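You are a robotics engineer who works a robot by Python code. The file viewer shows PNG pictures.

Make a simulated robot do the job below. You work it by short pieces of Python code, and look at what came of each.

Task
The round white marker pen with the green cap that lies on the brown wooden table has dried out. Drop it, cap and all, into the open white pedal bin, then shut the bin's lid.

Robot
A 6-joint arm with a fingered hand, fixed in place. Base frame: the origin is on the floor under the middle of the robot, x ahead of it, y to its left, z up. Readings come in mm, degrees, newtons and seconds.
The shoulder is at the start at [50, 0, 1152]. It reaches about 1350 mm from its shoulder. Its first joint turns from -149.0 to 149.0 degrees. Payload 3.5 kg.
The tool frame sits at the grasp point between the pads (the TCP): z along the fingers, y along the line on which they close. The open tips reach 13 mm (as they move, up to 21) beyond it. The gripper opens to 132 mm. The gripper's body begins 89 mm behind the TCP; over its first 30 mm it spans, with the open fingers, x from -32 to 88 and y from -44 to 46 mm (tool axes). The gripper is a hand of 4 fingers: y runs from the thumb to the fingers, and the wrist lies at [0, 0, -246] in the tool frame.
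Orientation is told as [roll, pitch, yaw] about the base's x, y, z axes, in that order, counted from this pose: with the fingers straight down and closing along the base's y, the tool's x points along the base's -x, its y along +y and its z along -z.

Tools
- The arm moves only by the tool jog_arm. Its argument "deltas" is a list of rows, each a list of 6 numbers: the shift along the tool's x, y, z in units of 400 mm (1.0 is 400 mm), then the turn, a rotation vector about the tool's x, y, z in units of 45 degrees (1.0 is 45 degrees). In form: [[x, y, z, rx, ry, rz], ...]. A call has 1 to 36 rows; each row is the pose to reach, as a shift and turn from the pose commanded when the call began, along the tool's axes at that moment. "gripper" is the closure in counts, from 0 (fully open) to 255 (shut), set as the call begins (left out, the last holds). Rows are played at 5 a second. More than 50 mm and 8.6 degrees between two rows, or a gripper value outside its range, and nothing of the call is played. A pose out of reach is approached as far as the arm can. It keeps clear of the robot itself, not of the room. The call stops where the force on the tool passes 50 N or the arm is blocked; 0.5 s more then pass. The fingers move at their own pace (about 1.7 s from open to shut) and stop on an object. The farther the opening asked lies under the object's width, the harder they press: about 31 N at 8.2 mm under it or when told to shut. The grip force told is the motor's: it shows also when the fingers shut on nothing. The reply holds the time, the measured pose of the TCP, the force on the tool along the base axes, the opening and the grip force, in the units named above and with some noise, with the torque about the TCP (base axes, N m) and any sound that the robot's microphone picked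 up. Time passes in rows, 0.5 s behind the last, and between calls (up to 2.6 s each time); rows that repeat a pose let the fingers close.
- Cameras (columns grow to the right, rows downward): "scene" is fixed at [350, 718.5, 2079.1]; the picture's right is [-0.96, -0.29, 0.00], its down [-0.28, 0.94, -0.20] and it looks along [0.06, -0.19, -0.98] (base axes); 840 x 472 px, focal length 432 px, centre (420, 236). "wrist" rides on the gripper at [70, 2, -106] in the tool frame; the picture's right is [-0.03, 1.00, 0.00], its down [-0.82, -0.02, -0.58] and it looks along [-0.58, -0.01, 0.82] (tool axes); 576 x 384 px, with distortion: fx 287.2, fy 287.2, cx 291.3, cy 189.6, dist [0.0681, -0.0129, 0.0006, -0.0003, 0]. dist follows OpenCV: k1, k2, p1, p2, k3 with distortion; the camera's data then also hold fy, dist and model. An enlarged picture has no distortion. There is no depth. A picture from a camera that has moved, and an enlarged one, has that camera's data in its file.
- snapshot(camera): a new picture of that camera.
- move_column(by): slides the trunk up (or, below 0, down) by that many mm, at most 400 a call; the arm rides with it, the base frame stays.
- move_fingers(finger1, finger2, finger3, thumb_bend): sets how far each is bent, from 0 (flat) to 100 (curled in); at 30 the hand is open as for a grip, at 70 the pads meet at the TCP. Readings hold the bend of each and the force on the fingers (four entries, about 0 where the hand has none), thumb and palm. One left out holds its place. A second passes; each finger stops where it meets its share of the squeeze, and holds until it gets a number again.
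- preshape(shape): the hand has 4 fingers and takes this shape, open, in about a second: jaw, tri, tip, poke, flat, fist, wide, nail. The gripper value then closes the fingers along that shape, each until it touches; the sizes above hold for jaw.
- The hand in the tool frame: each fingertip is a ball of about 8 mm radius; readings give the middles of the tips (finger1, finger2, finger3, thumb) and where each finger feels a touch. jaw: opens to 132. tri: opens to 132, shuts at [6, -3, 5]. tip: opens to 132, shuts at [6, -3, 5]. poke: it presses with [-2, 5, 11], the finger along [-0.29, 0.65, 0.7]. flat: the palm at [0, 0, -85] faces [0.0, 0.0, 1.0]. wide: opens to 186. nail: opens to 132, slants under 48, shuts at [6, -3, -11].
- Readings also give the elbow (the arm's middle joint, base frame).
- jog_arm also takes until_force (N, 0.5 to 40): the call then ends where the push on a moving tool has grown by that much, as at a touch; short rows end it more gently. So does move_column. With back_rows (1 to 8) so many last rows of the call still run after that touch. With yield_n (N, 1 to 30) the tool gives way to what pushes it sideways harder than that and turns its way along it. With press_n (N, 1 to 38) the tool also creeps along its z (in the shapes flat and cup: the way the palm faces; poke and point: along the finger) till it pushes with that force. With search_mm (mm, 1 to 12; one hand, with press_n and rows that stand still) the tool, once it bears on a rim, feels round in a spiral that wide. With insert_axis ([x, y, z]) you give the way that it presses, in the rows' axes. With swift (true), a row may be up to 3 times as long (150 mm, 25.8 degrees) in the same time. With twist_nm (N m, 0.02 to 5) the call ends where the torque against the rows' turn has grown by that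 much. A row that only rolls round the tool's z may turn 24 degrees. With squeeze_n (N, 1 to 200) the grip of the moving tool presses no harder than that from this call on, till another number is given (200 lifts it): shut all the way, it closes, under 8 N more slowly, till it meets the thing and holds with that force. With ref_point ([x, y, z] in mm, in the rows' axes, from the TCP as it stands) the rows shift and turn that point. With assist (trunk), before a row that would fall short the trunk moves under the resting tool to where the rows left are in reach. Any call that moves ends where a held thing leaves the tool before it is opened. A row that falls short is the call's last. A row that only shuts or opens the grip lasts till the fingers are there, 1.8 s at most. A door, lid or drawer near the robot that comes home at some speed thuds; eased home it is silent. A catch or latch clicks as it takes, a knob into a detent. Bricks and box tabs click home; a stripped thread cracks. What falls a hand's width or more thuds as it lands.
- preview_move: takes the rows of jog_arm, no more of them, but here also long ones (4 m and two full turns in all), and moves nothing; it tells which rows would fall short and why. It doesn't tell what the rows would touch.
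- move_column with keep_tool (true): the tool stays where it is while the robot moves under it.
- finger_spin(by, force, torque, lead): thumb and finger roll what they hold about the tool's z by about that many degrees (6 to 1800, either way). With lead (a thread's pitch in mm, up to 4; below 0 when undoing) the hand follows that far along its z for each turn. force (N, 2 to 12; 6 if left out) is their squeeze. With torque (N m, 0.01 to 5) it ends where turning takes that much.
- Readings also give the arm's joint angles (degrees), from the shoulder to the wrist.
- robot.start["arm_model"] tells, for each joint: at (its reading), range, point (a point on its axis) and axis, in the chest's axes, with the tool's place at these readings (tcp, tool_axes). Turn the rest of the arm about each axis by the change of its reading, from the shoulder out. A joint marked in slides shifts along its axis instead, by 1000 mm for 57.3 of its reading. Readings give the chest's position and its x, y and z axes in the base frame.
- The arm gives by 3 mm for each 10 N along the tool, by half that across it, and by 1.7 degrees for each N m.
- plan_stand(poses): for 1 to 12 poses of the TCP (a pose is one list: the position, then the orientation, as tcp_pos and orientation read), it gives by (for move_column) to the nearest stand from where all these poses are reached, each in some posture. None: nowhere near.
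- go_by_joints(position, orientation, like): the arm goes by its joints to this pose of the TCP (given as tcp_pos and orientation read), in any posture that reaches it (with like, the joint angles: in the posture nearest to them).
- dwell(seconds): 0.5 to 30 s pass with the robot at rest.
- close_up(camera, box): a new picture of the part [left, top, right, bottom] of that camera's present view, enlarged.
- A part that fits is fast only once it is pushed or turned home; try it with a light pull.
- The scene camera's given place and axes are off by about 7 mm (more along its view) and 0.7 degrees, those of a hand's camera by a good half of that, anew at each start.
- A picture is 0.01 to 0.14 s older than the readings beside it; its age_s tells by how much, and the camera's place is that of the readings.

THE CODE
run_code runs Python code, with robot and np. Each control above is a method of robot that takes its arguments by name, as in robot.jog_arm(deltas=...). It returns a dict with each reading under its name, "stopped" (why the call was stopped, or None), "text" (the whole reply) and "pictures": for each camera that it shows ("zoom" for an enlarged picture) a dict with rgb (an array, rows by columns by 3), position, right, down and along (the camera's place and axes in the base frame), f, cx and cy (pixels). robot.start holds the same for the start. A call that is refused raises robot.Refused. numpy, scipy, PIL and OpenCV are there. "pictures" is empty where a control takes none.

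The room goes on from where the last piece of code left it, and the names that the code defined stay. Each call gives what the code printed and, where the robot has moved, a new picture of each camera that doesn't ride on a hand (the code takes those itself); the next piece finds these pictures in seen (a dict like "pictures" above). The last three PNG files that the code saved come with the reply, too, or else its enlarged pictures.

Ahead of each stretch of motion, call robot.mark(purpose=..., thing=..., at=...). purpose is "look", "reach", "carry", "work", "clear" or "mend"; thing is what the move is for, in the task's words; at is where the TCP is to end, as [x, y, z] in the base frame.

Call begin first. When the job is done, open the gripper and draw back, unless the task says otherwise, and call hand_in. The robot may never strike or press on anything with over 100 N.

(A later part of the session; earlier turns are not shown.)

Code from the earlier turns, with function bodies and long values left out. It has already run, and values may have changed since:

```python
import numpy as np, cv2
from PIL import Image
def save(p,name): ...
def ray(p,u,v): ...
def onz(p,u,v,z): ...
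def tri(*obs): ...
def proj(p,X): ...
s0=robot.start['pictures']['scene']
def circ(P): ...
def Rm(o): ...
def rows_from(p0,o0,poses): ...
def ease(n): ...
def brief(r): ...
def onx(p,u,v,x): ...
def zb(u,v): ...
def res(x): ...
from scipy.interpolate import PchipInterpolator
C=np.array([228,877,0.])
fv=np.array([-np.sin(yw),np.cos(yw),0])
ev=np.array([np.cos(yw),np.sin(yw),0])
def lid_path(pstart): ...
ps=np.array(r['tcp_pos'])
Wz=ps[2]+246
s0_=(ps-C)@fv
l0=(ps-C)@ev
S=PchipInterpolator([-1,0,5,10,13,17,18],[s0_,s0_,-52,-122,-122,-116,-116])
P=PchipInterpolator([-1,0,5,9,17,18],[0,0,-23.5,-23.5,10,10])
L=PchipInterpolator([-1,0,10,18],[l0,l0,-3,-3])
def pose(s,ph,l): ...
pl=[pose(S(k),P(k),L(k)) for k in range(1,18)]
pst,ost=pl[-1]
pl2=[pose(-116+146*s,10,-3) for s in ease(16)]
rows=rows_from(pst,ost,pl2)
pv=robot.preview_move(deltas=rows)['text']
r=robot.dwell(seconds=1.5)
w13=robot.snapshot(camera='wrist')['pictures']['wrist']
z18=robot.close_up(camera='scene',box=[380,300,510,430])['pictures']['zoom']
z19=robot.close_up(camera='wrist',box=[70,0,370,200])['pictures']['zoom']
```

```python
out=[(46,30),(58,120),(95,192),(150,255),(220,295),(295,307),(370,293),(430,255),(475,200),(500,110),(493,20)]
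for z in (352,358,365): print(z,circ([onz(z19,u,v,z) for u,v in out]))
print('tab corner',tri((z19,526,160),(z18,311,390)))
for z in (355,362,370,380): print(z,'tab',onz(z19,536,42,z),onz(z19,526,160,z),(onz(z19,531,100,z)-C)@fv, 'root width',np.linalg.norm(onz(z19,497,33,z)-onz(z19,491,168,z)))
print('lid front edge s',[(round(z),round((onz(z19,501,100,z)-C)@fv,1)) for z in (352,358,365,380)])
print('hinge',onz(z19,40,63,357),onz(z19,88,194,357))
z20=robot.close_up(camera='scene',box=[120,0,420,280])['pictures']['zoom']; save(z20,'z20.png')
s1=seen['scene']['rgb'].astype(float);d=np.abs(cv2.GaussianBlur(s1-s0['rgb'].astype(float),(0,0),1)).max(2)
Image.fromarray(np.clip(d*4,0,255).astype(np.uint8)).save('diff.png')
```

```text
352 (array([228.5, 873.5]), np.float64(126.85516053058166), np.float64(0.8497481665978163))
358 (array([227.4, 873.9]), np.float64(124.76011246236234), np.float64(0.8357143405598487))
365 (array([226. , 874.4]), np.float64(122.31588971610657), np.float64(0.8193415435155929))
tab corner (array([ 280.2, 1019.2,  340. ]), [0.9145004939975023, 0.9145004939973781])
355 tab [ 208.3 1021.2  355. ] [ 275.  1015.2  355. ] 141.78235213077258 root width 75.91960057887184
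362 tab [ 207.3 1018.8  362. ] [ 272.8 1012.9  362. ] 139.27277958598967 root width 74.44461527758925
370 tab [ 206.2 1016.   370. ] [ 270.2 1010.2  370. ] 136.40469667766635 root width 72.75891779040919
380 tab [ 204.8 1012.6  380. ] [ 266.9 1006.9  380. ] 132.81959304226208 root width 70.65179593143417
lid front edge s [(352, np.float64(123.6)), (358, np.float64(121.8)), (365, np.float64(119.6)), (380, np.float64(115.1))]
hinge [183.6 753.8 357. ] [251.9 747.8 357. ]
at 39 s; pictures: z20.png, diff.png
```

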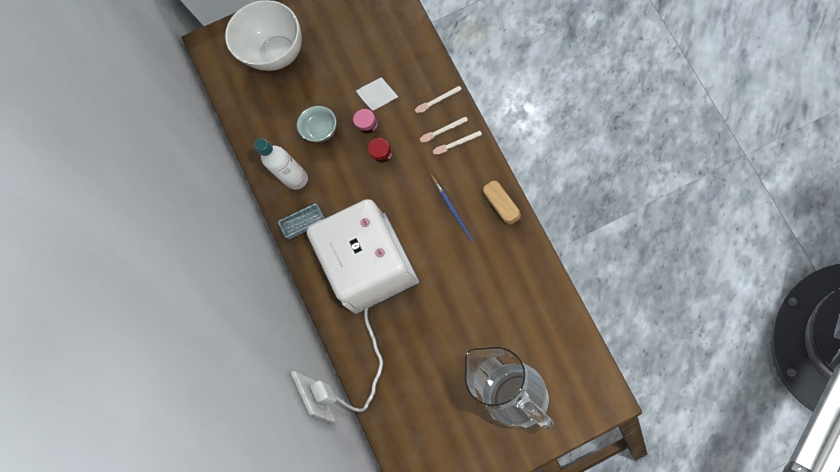

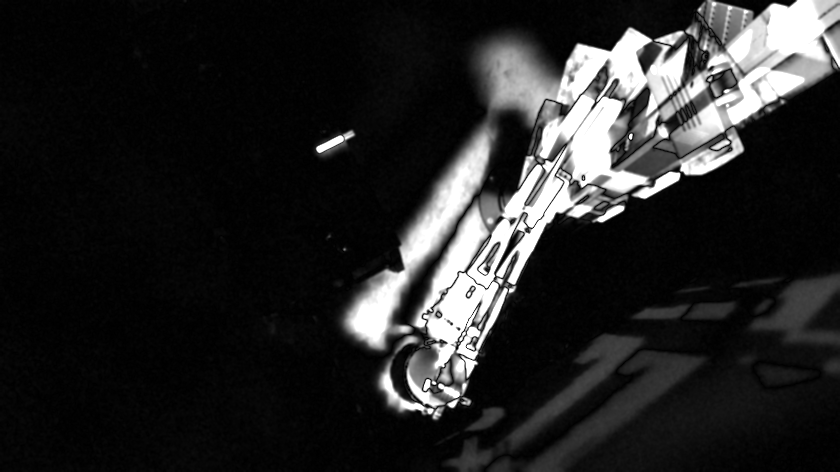

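```python
pst,ost=pl2[-1]
back=np.array([50,0,pst[2]])-pst;back=back/np.linalg.norm(back)*200
pl3=[(pst+back*s,ost) for s in ease(8)]
rows=rows_from(pst,ost,pl3)
pv=robot.preview_move(deltas=rows)['text'];print(pv)
if pv.startswith('every'):
    robot.mark(purpose='clear',thing="the bin's lid",at=[float(v) for v in pl3[-1][0]])
    r=robot.jog_arm(deltas=rows); brief(r)
    z21=robot.close_up(camera='scene',box=[380,300,510,430])['pictures']['zoom']; save(z21,'z21.png')
    w14=robot.snapshot(camera='wrist')['pictures']['wrist']; save(w14,'w14.png')
```

```text
every row is in reach
fingertips at the last pose, as now bent (base frame): [[178.0, 785.0, 617.0], [213.0, 782.0, 616.0], [201.0, 637.0, 591.0], [165.0, 640.0, 591.0]]
{'stopped': None, 'time_s': 41.3, 'tcp_pos': [188.0, 712.0, 608.9], 'orientation': [9.9, 0.1, -4.9], 'ft_force': [0.1, 0.2, 0.8], 'finger_gap': 131.5, 'grip_force': 0.0, 'finger forces': [0.0, 0.1, 0.0, 0.1, 0.0, 0.0], 'fingertips': [[18.3, 74.6, 4.4], [-18.6, 74.3, 5.8], [-18.6, -73.9, 5.1], [17.8, -74.6, 4.7]], 'joint angles': [-78.6, 0.0, 5.7, 5.9, 1.1, -80.2, -6.6], 'chest position': [0.2, -0.1, 851.7]}
at 41 s; pictures: scene, z21.png, w14.png
```

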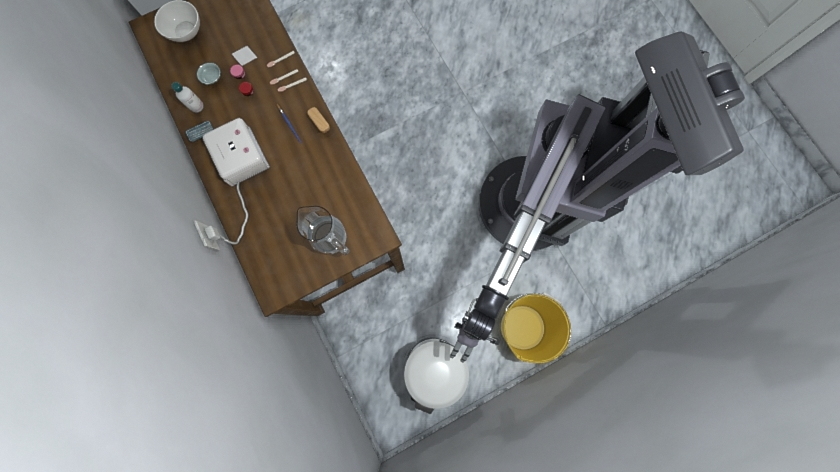

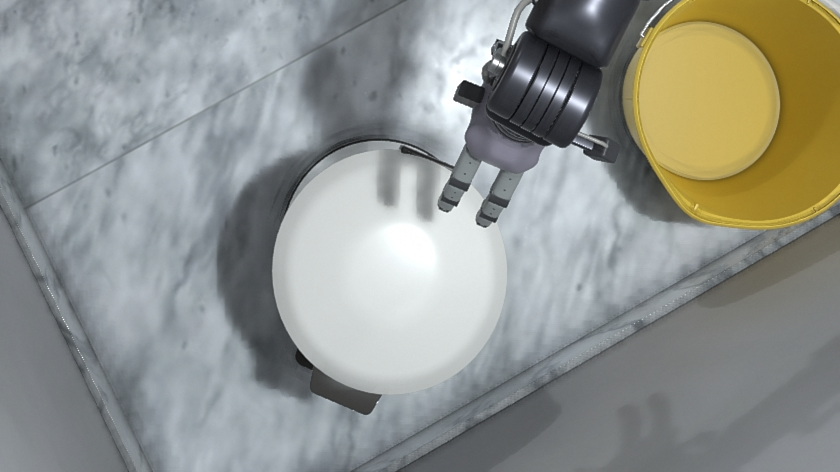

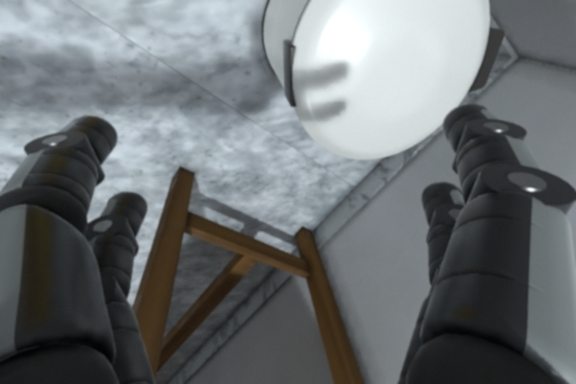

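Request:
hand_in()

```text
Handed in.
```

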